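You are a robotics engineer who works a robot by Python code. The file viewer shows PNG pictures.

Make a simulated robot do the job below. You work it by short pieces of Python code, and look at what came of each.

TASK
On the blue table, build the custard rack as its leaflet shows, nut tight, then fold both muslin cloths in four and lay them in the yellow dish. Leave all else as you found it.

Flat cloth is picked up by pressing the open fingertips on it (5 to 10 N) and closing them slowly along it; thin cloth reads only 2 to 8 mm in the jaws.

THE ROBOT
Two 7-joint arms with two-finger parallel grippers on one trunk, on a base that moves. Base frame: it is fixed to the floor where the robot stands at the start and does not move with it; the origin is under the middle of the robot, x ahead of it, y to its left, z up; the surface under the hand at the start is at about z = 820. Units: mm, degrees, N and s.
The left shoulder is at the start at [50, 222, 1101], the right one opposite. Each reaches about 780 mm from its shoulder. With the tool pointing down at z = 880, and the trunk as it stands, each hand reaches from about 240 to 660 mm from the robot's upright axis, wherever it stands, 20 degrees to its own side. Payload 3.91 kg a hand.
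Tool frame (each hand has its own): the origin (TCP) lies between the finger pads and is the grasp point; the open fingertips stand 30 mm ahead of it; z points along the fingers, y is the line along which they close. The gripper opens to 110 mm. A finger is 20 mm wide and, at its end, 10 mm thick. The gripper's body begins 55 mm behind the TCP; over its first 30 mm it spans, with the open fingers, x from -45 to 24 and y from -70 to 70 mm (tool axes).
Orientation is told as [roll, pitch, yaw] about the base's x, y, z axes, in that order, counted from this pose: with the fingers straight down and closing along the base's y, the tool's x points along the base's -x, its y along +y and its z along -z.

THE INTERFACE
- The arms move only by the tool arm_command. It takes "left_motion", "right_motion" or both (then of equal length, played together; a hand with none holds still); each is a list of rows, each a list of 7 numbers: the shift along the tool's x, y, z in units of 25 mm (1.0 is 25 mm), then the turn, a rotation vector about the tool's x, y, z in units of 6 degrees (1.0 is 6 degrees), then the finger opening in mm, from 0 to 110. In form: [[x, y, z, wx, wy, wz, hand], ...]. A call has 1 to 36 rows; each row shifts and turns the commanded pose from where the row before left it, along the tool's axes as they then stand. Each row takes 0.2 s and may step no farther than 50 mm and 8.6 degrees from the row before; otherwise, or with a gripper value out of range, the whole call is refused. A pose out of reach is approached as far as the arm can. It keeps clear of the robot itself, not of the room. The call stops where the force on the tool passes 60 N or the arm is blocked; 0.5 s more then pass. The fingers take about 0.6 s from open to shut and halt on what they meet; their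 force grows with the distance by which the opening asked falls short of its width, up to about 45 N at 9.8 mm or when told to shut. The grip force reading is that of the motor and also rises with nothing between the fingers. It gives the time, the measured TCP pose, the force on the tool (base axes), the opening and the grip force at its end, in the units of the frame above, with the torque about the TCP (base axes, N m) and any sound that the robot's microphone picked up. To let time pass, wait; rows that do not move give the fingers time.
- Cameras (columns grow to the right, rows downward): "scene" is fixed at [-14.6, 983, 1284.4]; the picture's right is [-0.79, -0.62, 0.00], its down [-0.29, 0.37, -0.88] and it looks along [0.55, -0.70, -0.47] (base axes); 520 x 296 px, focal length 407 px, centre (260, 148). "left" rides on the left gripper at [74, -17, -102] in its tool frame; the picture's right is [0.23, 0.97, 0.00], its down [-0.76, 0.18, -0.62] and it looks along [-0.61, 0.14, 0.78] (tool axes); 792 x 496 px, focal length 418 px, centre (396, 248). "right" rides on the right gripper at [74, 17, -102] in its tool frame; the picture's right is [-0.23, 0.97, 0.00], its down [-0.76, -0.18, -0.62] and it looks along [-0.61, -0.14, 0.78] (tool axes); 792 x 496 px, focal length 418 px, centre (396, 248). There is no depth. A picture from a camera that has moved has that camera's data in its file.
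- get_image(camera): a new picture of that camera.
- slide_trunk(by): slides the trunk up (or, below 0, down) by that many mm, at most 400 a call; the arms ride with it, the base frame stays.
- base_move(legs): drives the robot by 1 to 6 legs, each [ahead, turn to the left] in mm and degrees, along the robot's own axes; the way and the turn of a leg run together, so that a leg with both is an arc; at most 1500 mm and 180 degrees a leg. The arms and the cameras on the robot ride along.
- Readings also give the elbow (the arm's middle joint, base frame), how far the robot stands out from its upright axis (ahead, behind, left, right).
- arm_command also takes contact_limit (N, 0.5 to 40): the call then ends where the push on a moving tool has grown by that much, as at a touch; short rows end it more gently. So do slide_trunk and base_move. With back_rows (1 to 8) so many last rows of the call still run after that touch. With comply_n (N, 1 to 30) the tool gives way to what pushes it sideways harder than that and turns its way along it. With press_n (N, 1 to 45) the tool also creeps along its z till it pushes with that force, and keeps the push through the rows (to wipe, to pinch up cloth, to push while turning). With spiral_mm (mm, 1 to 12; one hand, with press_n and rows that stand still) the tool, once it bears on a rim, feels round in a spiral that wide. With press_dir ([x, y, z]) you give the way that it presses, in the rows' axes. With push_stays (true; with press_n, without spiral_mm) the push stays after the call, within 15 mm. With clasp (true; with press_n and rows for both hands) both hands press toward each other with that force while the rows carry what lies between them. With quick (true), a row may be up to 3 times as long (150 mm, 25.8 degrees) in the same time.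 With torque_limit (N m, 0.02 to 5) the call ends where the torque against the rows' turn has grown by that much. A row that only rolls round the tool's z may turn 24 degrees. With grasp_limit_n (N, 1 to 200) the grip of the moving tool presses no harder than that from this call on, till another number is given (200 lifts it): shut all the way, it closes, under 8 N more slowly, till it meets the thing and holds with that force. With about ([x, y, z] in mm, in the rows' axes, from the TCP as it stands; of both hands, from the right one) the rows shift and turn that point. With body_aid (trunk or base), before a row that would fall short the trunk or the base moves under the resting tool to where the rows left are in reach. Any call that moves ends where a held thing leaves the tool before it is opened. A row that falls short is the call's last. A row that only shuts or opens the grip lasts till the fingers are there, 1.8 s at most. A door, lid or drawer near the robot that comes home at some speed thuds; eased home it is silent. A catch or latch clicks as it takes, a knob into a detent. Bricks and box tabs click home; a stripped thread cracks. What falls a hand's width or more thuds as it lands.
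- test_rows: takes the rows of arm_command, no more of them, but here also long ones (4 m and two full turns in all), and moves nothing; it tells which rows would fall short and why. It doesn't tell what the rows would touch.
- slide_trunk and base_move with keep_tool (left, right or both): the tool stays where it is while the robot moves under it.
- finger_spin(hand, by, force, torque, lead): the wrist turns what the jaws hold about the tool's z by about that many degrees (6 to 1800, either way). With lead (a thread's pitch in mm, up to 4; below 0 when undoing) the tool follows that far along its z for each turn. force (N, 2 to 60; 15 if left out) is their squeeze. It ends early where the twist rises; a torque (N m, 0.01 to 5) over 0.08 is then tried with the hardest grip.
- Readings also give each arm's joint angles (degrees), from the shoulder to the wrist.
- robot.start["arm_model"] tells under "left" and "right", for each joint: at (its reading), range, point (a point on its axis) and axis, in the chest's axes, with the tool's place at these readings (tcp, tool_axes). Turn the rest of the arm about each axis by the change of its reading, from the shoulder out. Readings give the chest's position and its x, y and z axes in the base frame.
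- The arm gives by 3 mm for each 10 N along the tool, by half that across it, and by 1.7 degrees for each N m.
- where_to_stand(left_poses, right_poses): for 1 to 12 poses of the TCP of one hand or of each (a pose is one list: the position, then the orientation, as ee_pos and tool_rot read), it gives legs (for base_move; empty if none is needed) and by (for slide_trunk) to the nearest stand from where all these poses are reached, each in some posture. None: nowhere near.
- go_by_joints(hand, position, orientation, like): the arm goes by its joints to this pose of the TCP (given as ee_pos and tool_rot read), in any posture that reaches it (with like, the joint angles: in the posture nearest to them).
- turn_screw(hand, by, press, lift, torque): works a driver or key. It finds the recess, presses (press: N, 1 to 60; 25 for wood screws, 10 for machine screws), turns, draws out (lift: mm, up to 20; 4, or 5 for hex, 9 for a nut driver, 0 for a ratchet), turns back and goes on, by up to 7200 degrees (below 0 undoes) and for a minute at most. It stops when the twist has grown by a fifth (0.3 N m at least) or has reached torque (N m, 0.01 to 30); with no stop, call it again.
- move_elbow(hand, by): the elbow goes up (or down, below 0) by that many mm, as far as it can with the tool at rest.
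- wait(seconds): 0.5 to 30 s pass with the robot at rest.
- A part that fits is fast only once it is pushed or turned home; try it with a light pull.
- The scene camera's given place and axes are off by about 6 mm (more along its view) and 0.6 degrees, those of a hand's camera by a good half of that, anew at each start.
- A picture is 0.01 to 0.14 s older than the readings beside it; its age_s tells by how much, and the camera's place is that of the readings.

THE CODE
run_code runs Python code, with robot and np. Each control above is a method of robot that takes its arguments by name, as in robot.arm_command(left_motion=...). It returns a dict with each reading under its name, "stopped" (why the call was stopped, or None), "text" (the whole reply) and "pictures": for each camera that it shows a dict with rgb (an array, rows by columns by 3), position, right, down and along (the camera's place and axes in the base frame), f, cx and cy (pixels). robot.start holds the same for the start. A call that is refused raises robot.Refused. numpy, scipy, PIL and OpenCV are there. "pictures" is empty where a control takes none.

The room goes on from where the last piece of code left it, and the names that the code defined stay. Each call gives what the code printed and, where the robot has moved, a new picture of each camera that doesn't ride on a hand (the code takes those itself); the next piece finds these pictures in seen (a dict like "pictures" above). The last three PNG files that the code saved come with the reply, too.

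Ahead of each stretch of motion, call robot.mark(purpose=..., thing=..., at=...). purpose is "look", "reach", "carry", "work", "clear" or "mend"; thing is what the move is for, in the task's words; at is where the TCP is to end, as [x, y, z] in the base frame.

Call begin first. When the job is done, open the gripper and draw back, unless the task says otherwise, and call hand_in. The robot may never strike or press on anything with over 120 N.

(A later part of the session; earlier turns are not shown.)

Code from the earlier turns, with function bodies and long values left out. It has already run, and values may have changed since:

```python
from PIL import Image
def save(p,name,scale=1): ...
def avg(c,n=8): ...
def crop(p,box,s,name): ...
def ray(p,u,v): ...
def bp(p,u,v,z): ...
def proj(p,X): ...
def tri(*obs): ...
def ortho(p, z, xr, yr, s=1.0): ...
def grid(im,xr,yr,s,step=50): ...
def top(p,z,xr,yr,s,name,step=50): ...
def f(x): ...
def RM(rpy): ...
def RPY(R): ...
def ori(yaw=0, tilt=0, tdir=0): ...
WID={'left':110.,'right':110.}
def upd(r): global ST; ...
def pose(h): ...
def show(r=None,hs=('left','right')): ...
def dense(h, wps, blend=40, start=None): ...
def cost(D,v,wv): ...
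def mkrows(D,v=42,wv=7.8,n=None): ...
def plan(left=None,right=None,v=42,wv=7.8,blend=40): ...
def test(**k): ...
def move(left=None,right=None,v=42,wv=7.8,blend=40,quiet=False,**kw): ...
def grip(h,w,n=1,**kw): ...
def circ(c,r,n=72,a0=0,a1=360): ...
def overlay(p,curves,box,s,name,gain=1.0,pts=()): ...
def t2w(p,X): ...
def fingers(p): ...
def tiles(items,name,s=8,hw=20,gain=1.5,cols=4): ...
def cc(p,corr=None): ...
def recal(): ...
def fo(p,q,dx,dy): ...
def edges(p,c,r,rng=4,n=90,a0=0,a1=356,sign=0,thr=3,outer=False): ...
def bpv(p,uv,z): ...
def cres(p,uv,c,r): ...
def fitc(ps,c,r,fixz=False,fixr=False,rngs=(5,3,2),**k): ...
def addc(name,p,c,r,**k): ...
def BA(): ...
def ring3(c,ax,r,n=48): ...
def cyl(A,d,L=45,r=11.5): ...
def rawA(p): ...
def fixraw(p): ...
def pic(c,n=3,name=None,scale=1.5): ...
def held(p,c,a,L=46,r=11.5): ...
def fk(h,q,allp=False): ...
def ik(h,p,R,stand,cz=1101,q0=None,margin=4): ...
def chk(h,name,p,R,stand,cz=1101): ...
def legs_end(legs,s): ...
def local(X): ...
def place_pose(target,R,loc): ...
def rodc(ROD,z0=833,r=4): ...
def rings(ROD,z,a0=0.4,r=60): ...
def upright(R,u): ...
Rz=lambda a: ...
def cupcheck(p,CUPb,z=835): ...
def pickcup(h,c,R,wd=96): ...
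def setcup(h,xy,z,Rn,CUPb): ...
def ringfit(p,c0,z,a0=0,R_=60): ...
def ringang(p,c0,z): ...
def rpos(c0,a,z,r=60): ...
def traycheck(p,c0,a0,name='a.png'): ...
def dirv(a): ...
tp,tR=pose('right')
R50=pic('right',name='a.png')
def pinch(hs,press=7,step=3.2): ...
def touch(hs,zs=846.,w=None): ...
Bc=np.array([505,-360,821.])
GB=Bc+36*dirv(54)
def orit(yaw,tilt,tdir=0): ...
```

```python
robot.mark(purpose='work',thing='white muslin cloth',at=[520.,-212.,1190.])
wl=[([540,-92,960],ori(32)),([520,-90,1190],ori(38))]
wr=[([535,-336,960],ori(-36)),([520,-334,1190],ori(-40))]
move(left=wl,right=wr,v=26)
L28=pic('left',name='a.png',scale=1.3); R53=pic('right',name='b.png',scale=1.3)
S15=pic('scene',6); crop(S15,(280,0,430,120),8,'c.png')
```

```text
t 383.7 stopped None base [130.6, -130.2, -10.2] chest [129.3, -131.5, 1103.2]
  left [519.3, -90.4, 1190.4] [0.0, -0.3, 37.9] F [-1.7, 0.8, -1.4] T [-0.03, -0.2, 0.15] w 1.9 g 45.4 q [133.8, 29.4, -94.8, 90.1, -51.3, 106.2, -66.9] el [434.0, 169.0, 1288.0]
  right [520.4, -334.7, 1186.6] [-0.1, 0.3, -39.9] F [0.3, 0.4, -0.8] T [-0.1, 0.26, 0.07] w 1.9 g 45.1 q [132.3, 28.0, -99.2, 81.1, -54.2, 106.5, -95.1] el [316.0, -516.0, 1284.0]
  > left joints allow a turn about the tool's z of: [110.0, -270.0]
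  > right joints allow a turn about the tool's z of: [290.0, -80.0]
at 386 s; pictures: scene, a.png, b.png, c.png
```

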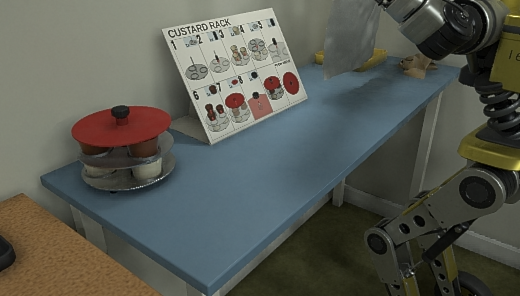

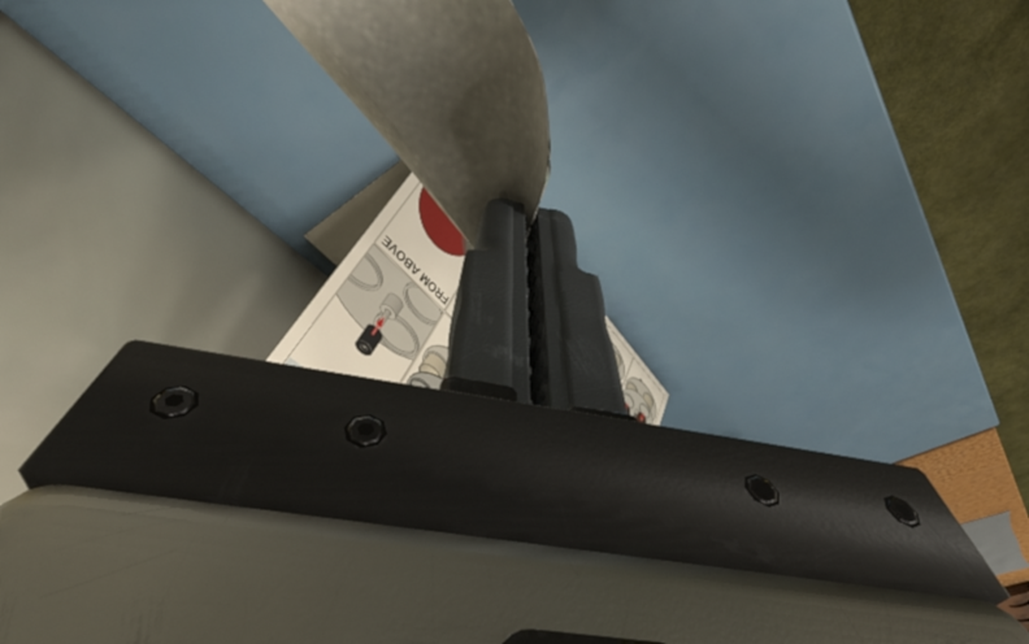

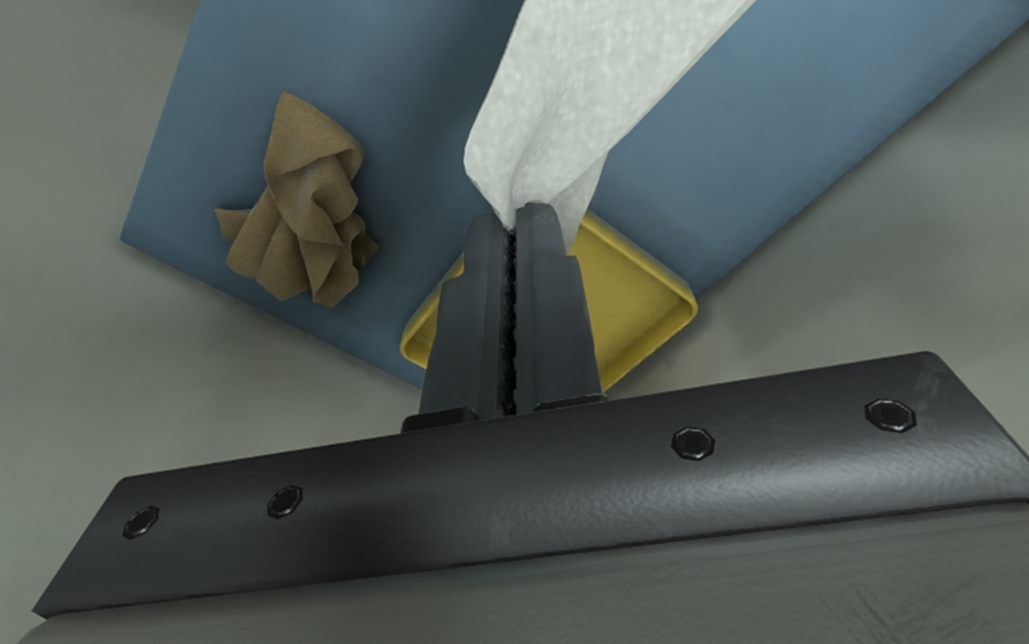

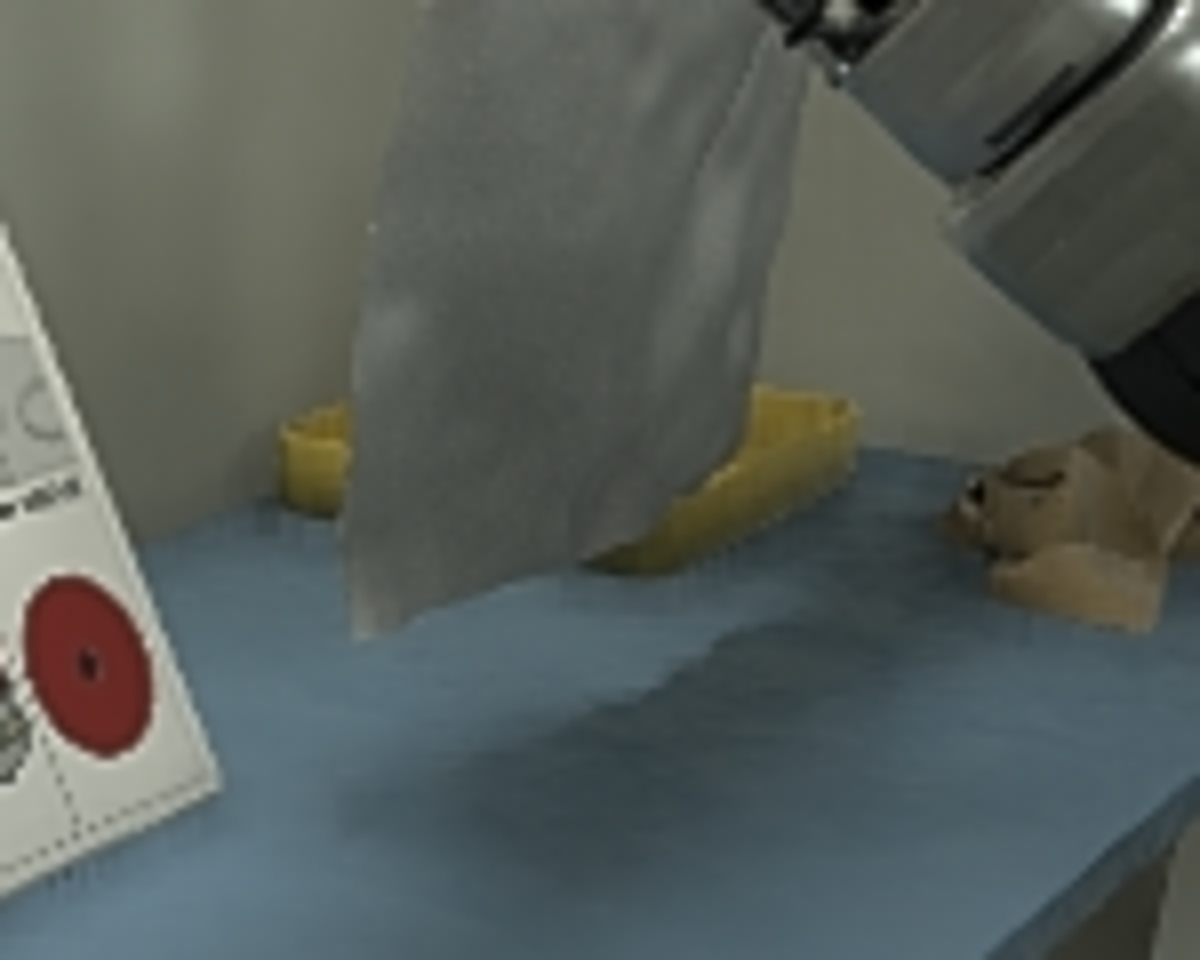

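```python
def bpx(p,u,v,x):
    o,d=ray(p,u,v); return o+d*(x-o[0])/d[0]
S16=pic('scene',6); crop(S16,(300,0,400,100),10,'c.png')
for x in (490,505,520,535):
    print(x,bpx(S16,280+360/8,640/8,x),bpx(S16,280+745/8,445/8,x))
top(R53,835,(350,600),(-720,-450),4,'a.png')
```

```text
490 [490.   66.8 942.2] [ 490.  -231.7  943.3]
505 [505.   39.4 932. ] [ 505.  -267.9  933.1]
520 [520.   12.1 921.8] [ 520.  -304.2  922.9]
535 [535.  -15.2 911.6] [ 535.  -340.4  912.7]
at 386 s; pictures: c.png, a.png
```

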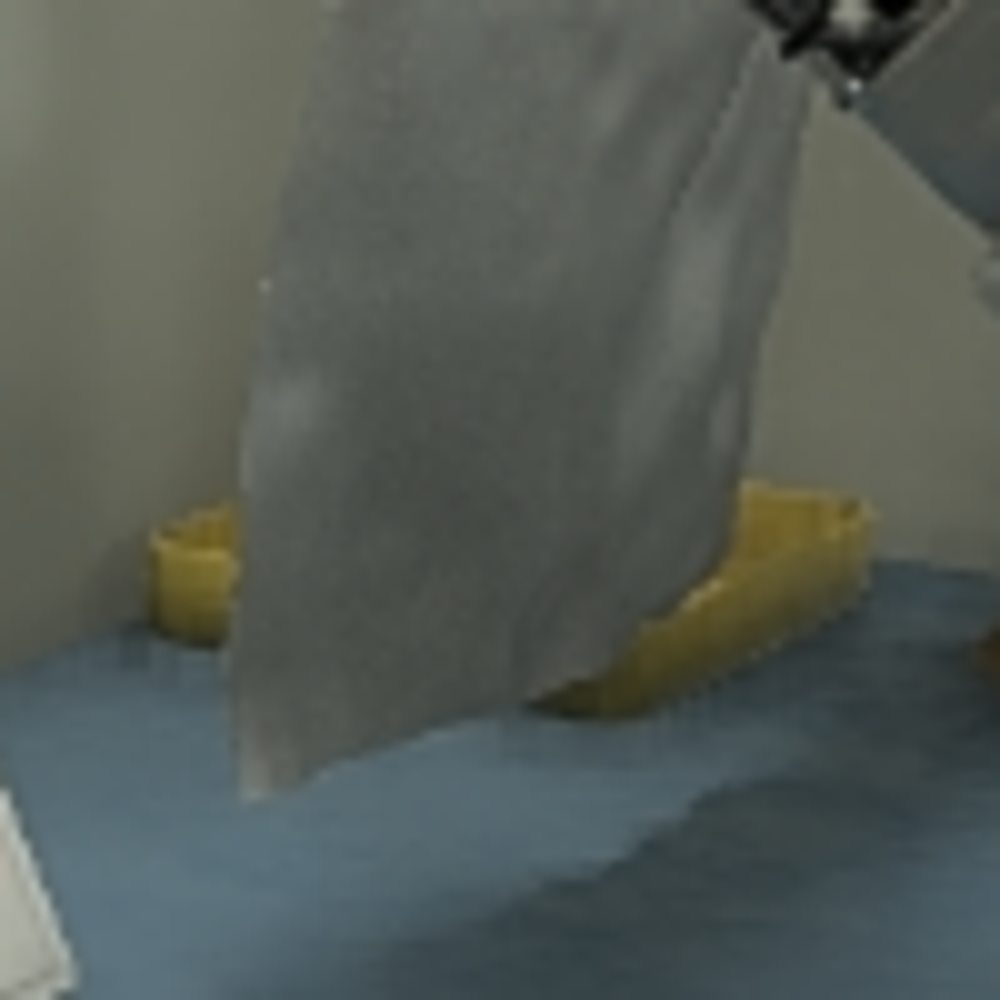

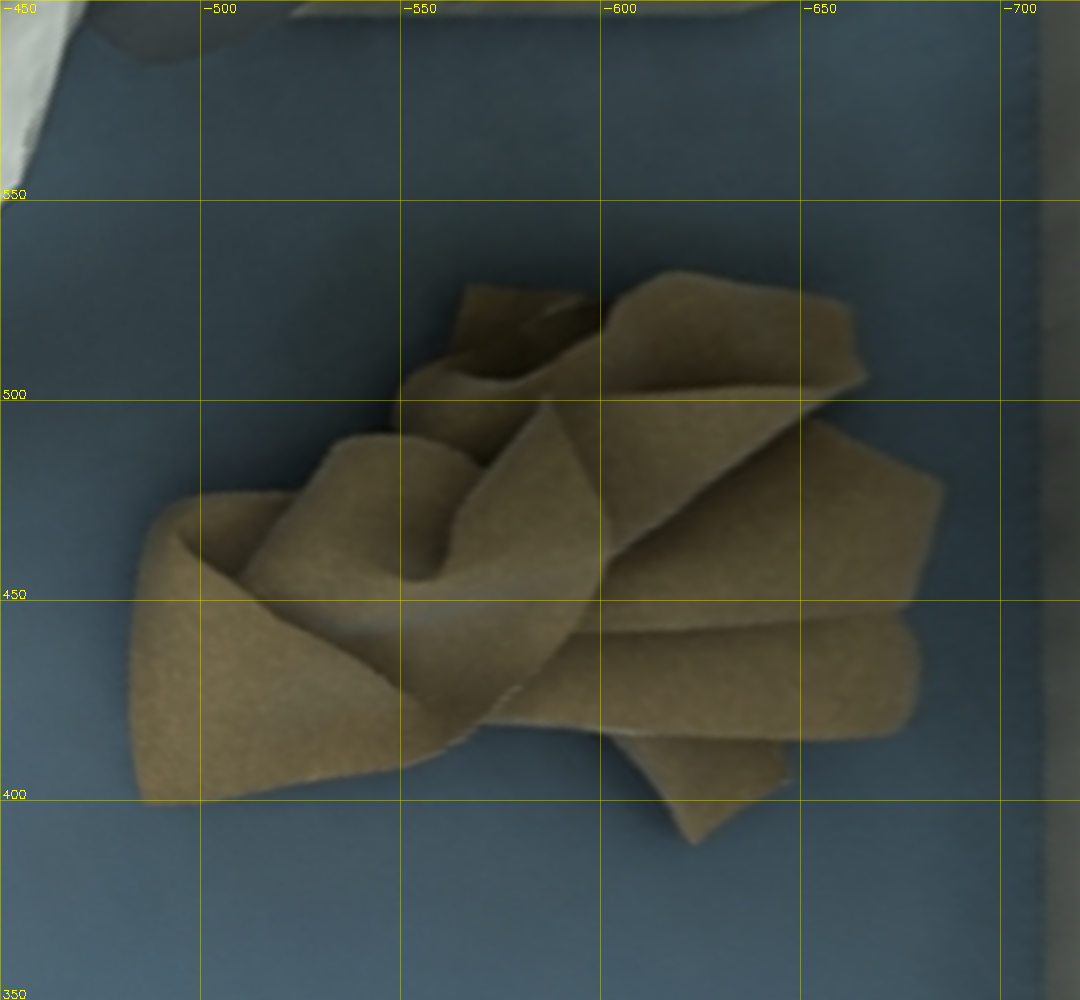

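```python
yl,yr=-112,-358
wl=[([575,yl,1128],ori(60)),([490,yl,1050],ori(78)),([410,yl,985],ori(90))]
wr=[([575,yr,1128],ori(-60)),([490,yr,1050],ori(-78)),([410,yr,985],ori(-90))]
t=test(left=wl,right=wr,v=18)
if 'every row' in t['text']:
    robot.mark(purpose='work',thing='white muslin cloth',at=[410.,-235.,985.])
    move(left=wl,right=wr,v=18,blend=25)
    L29=pic('left',name='a.png',scale=1.3); R54=pic('right',name='b.png',scale=1.3)
    S17=pic('scene',6); crop(S17,(290,10,440,130),8,'c.png')
```

```text
18 rows: every row is in reach
t 389.6 stopped None base [130.6, -130.2, -10.2] chest [129.4, -131.5, 1103.0]
  left [409.8, -112.7, 984.6] [0.2, 0.2, 90.1] F [-2.2, 0.4, -2.6] T [-0.27, -0.21, 0.03] w 1.9 g 45.2 q [130.6, 26.8, -111.2, 131.0, -61.6, 67.4, 12.0] el [449.0, 156.0, 1276.0]
  right [410.2, -357.7, 984.4] [-0.1, 0.0, -89.9] F [-0.8, 3.3, 0.6] T [-0.03, -0.04, 0.17] w 1.9 g 45.4 q [129.5, 49.5, -117.1, 130.6, -68.0, 77.9, -27.7] el [263.0, -600.0, 1227.0]
  > left joints allow a turn about the tool's z of: [190.0, -210.0]
  > right joints allow a turn about the tool's z of: [210.0, -150.0]
at 390 s; pictures: scene, a.png, b.png, c.png
```

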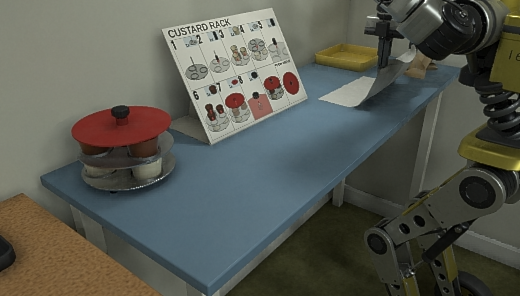

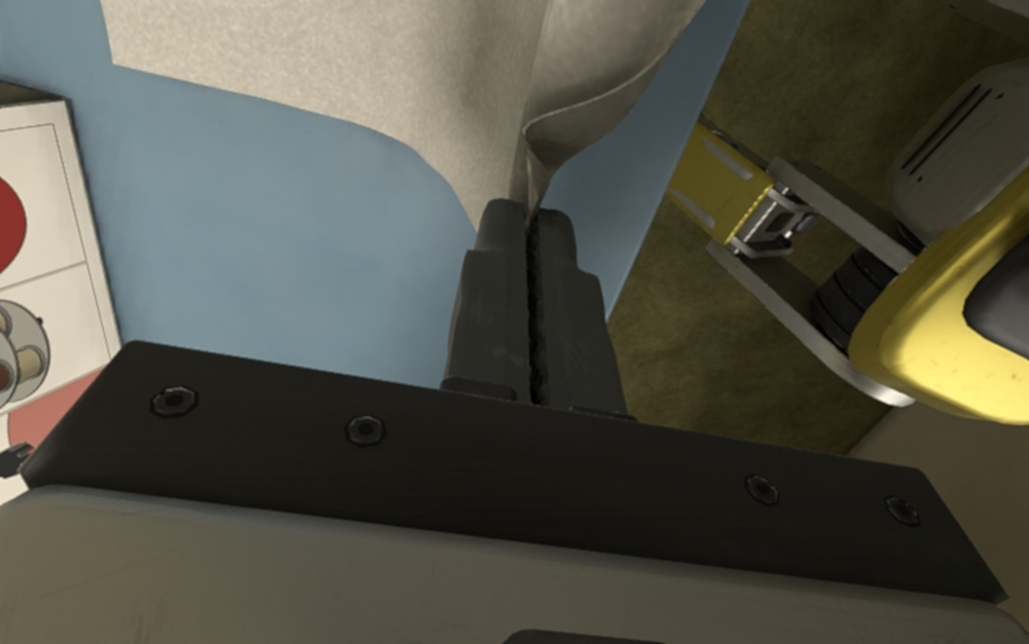

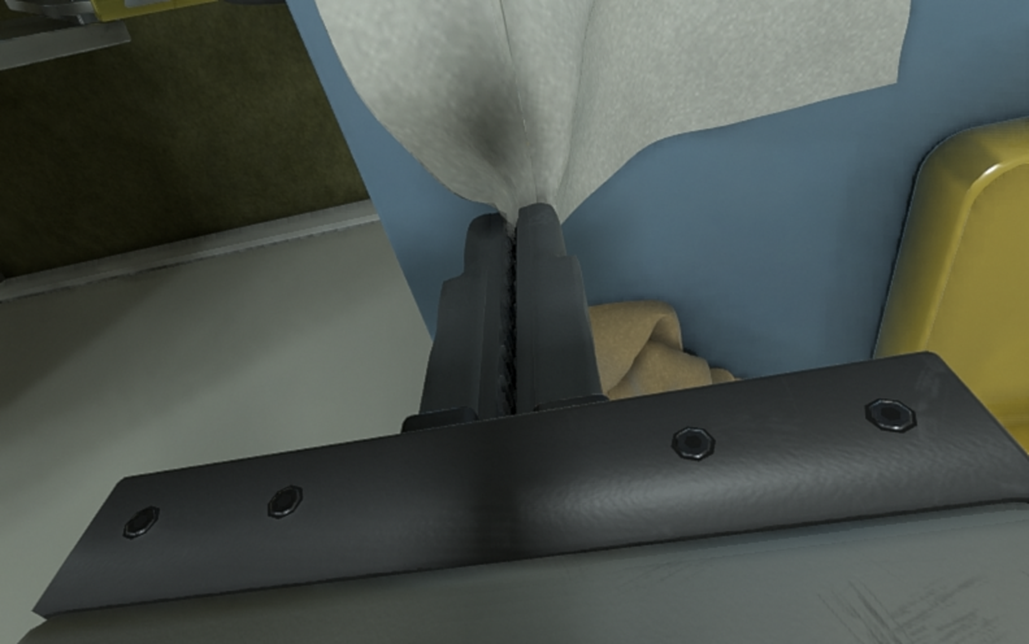

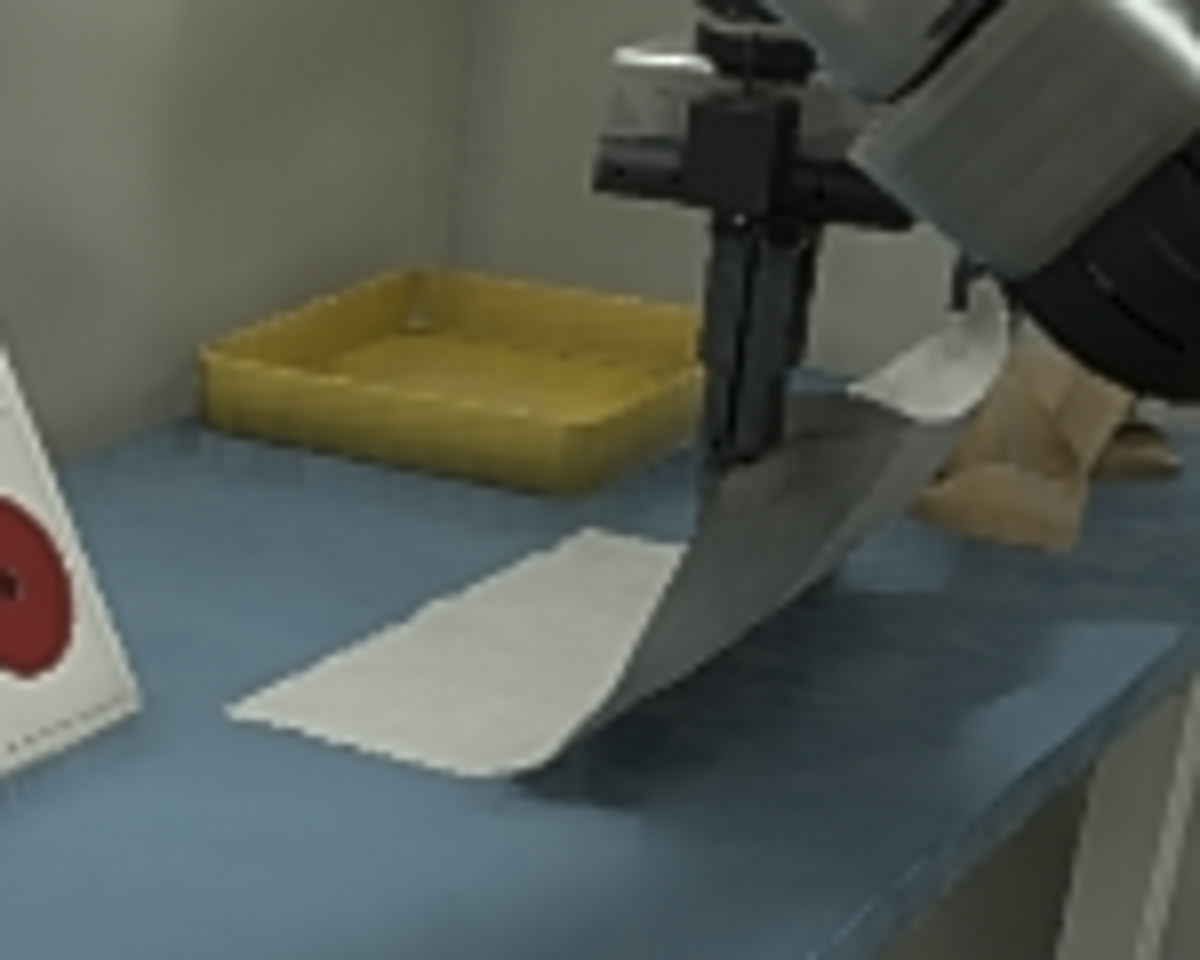

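```python
PL=bp(L29,113/1.3,64/1.3,821); PR=bp(R54,897/1.3,83/1.3,821); print(PL,PR,np.linalg.norm(PL-PR))
xr,yr_=(330,680),(-470,0)
a=ortho(L29,821,xr,yr_,2.5); b=ortho(R54,821,xr,yr_,2.5); h=a.shape[1]//2
Image.fromarray(grid(np.hstack([a[:,:h],b[:,h:]]),xr,yr_,2.5,50)).save('a.png')
```

```text
[592.2 -82.8 821. ] [ 581.5 -389.8  821. ] 307.1166585711402
at 390 s; pictures: a.png
```

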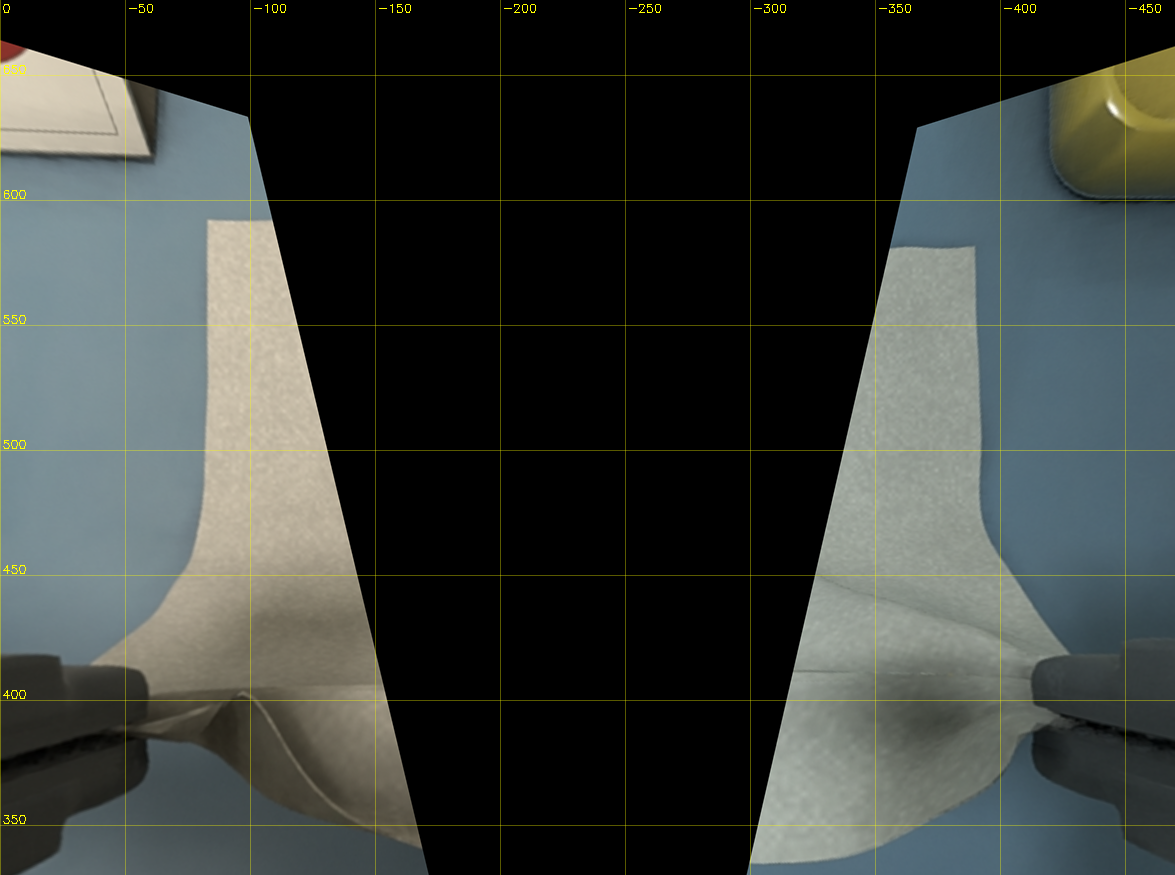

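```python
wl=[([455,-111,965],ori(102)),([505,-110,935],ori(120)),([548,-109,888],ori(138))]
wr=[([450,-357,965],ori(-102)),([495,-356,935],ori(-120)),([532,-355,888],ori(-138))]
t=test(left=wl,right=wr,v=16)
if 'every row' in t['text']:
    robot.mark(purpose='work',thing='white muslin cloth',at=[555.,-232.,862.])
    move(left=wl,right=wr,v=16,blend=25)
    L30=pic('left',name='a.png',scale=1.3); R55=pic('right',name='b.png',scale=1.3)
    S18=pic('scene',6); crop(S18,(290,10,440,130),8,'c.png')
```

```text
12 rows: every row is in reach
t 392.6 stopped None base [130.6, -130.2, -10.2] chest [129.4, -131.5, 1103.9]
  left [548.4, -109.1, 888.0] [0.1, 0.0, 137.9] F [-0.8, -1.7, 0.6] T [0.22, 0.01, 0.02] w 1.9 g 44.5 q [117.6, 23.2, -128.8, 107.1, -70.4, 58.5, 37.8] el [487.0, 134.0, 1222.0]
  right [532.5, -355.2, 888.9] [0.1, 0.1, -137.9] F [-0.9, 2.8, 0.4] T [-0.35, 0.08, 0.23] w 1.9 g 44.8 q [113.2, 32.7, -125.1, 103.4, -74.7, 65.0, 8.9] el [351.0, -547.0, 1196.0]
  > left joints allow a turn about the tool's z of: [210.0, -140.0]
  > right joints allow a turn about the tool's z of: [170.0, -180.0]
at 393 s; pictures: scene, a.png, b.png, c.png
```

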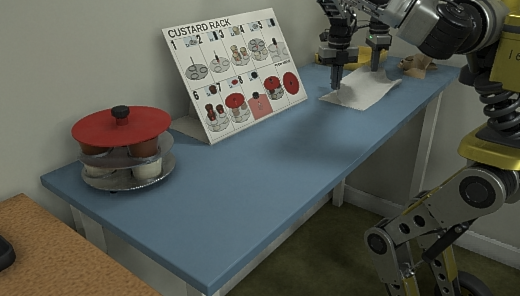

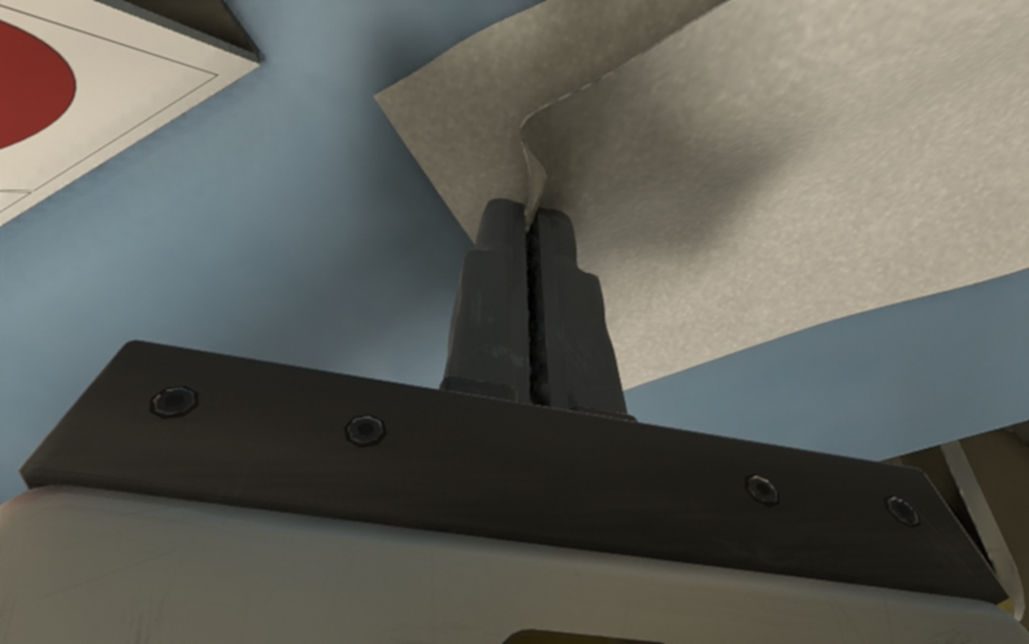

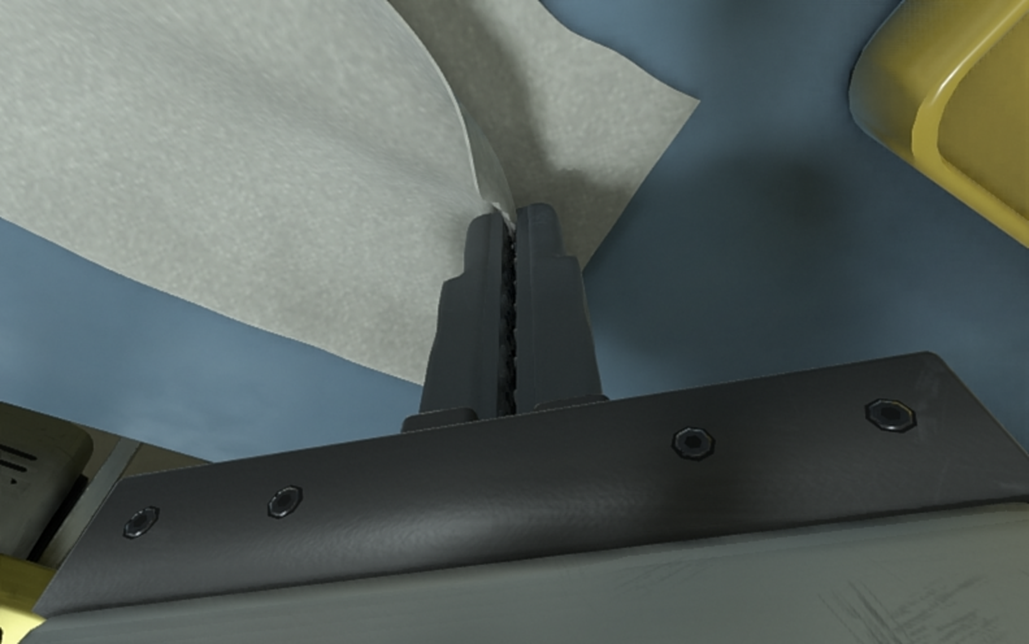

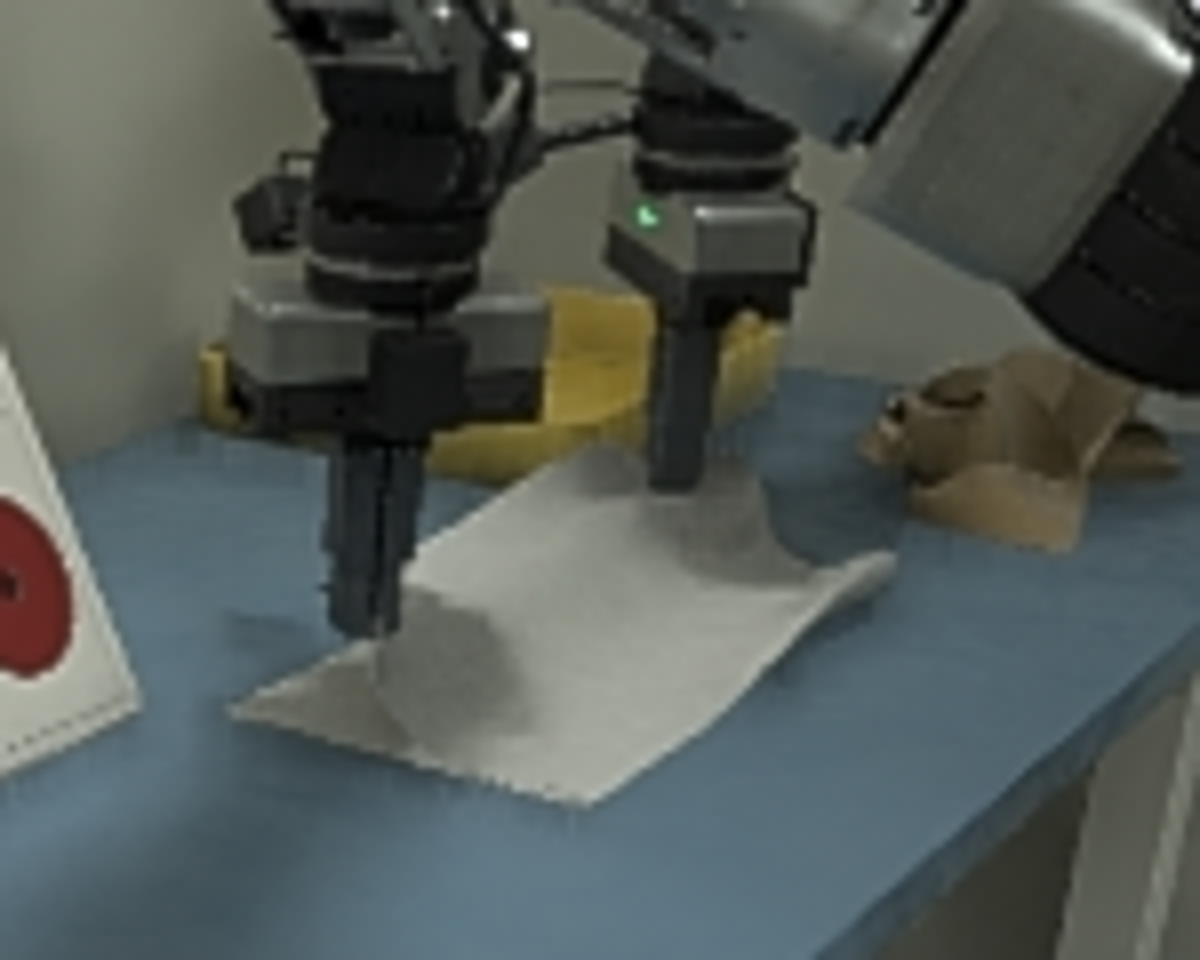

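```python
def both(pl,pr,z,xr,yr_,s,name,split=None,step=50):
    a=ortho(pl,z,xr,yr_,s); b=ortho(pr,z,xr,yr_,s); h=a.shape[1]//2 if split is None else int((yr_[1]-split)*s)
    Image.fromarray(grid(np.hstack([a[:,:h],b[:,h:]]),xr,yr_,s,step)).save(name)
both(L30,R55,823,(380,640),(-450,-30),3.5,'a.png',step=25)
```

```text
at 393 s; pictures: a.png
```

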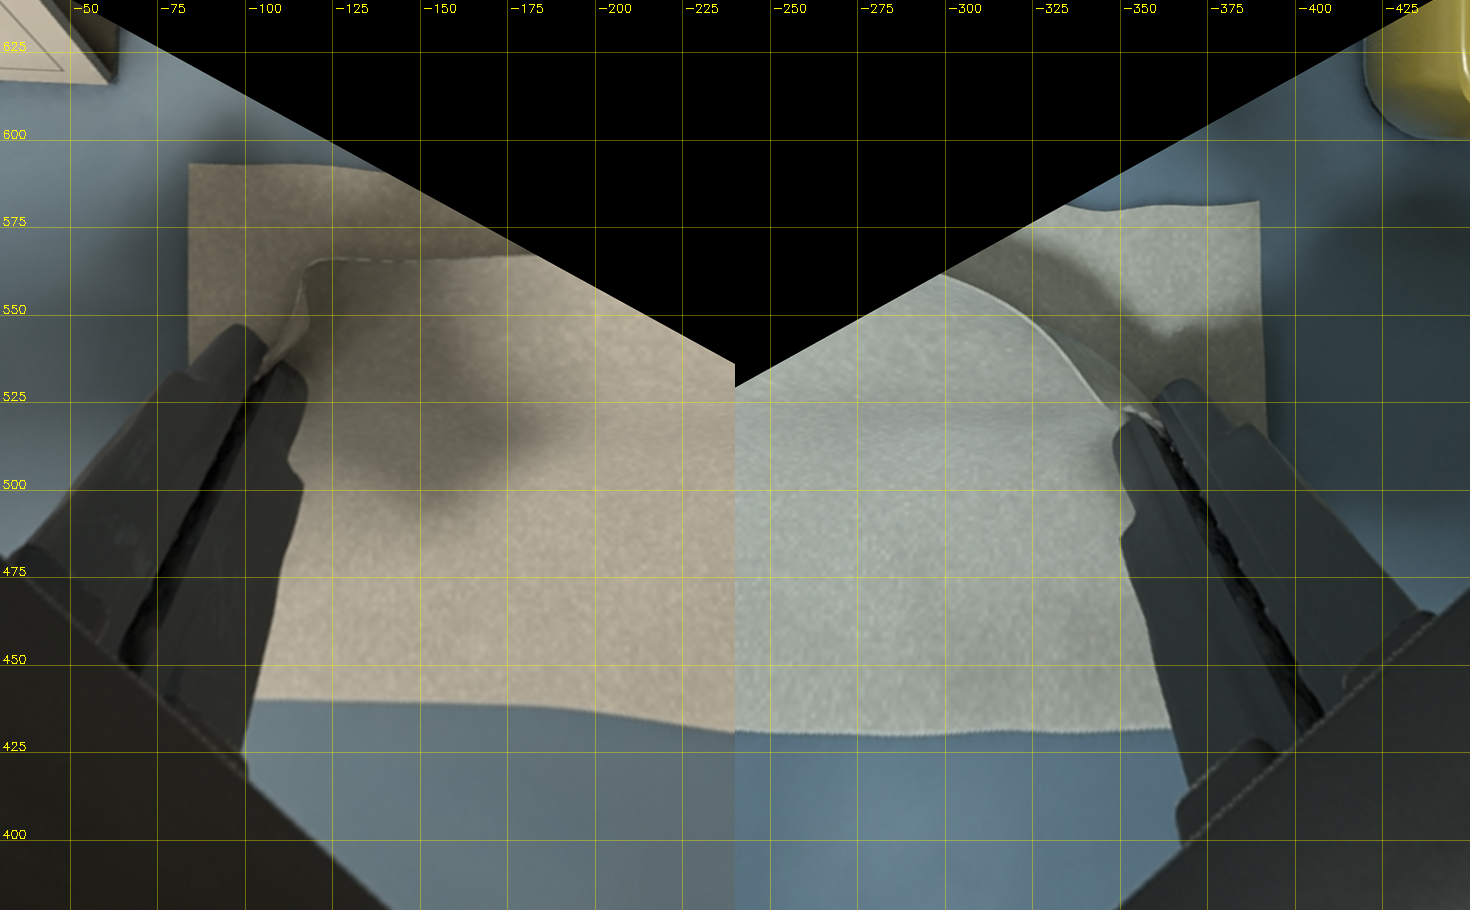

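```python
move(left=[([563,-109,858],ori(138))],right=[([543,-355,858],ori(-138))],v=10)
robot.mark(purpose='clear',thing='white muslin cloth',at=[560.,-232.,980.])
move(left=[(None,None,44)],right=[(None,None,50)],quiet=True)
L31=pic('left',2); R56=pic('right',2)
move(left=[([566,-106,900],ori(138)),([560,-120,1000],ori(150),70)],right=[([546,-358,900],ori(-138)),([550,-350,1000],ori(-150),70)],v=24)
L32=pic('left',name='b.png',scale=1.3); R57=pic('right')
both(L32,R57,823,(380,640),(-450,-30),3.5,'a.png',step=25)
S19=pic('scene',6); crop(S19,(290,10,440,130),8,'c.png')
```

```text
t 394.0 stopped None base [130.6, -130.2, -10.2] chest [129.4, -131.5, 1103.7]
  left [563.2, -108.6, 858.3] [0.2, 0.0, 137.9] F [-0.8, -0.1, -1.0] T [0.09, 0.02, 0.11] w 1.9 g 44.9 q [110.4, 24.0, -126.6, 103.0, -75.7, 59.5, 37.2] el [499.0, 135.0, 1190.0]
  right [543.0, -355.6, 857.8] [0.1, 0.1, -137.9] F [0.1, 2.3, 1.0] T [-0.04, 0.01, 0.35] w 1.9 g 44.6 q [109.8, 30.1, -127.5, 99.8, -76.0, 61.1, 7.9] el [364.0, -538.0, 1182.0]
  > left joints allow a turn about the tool's z of: [210.0, -140.0]
  > right joints allow a turn about the tool's z of: [170.0, -180.0]
t 401.9 stopped None base [130.6, -130.2, -10.2] chest [129.3, -131.5, 1103.4]
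  left [559.8, -119.7, 1000.8] [0.1, 0.0, 149.9] F [-0.3, -0.3, -2.1] T [0.15, 0.03, 0.08] w 68.3 g 0.1 q [125.3, 25.3, -117.8, 100.8, -60.0, 75.0, 43.9] el [466.0, 146.0, 1256.0]
  right [550.2, -350.2, 1000.7] [0.1, 0.1, -150.2] F [-0.9, 1.3, -1.5] T [-0.1, -0.05, -0.09] w 68.3 g 0.1 q [124.3, 30.7, -120.2, 96.3, -61.8, 77.3, 14.4] el [334.0, -535.0, 1244.0]
  > left joints allow a turn about the tool's z of: [220.0, -150.0]
  > right joints allow a turn about the tool's z of: [170.0, -190.0]
at 402 s; pictures: scene, b.png, a.png, c.png
```

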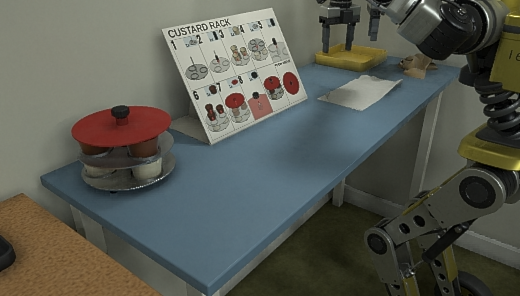

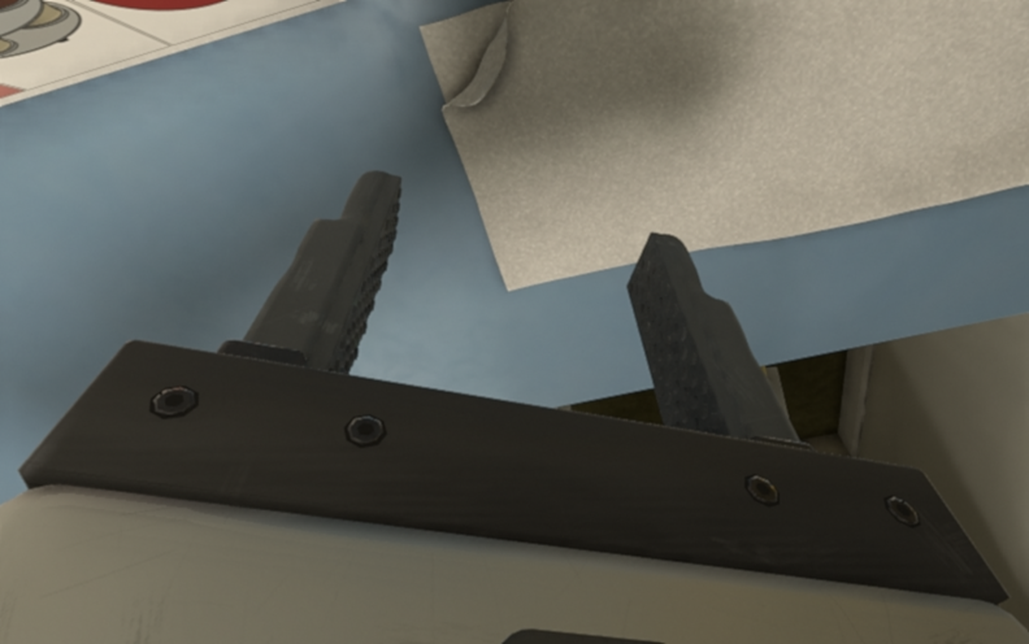

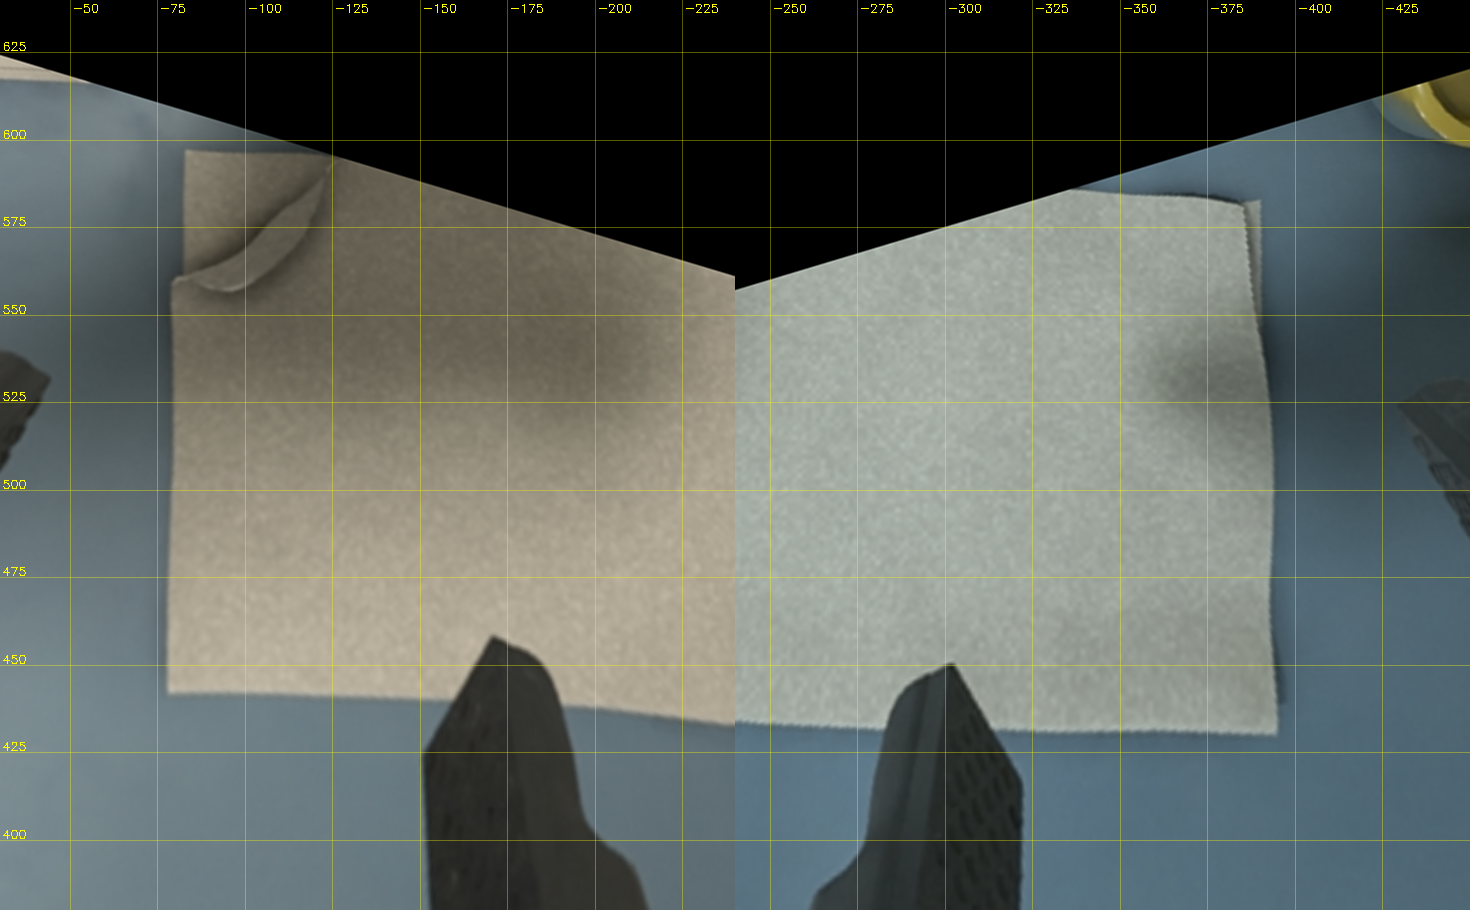

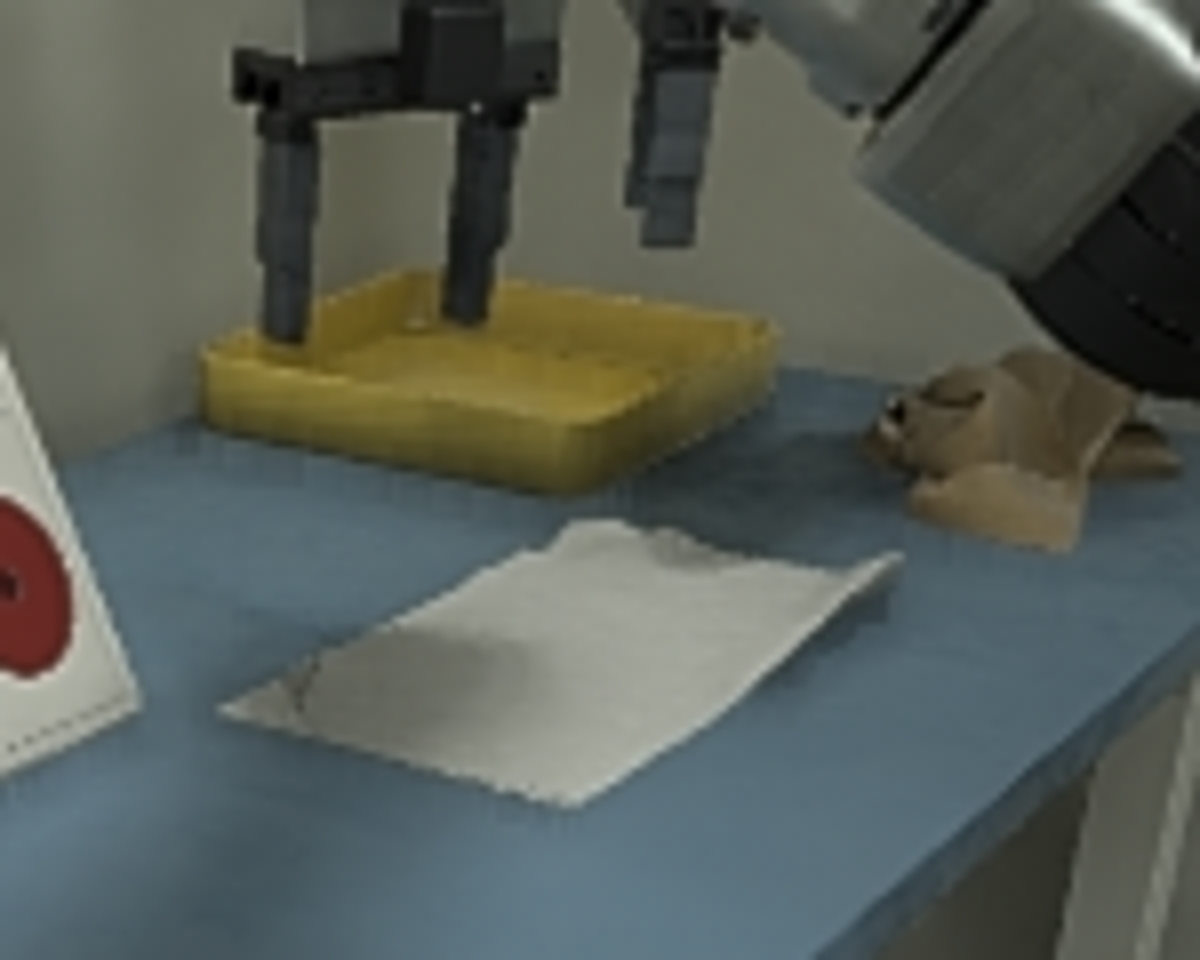

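```python
crop(L32,(300,0,440,110),9,'a.png')
crop(L31,(250,50,550,300),4,'b.png')
crop(S19,(310,80,345,110),30,'c.png')
```

```text
at 402 s; pictures: a.png, b.png, c.png
```

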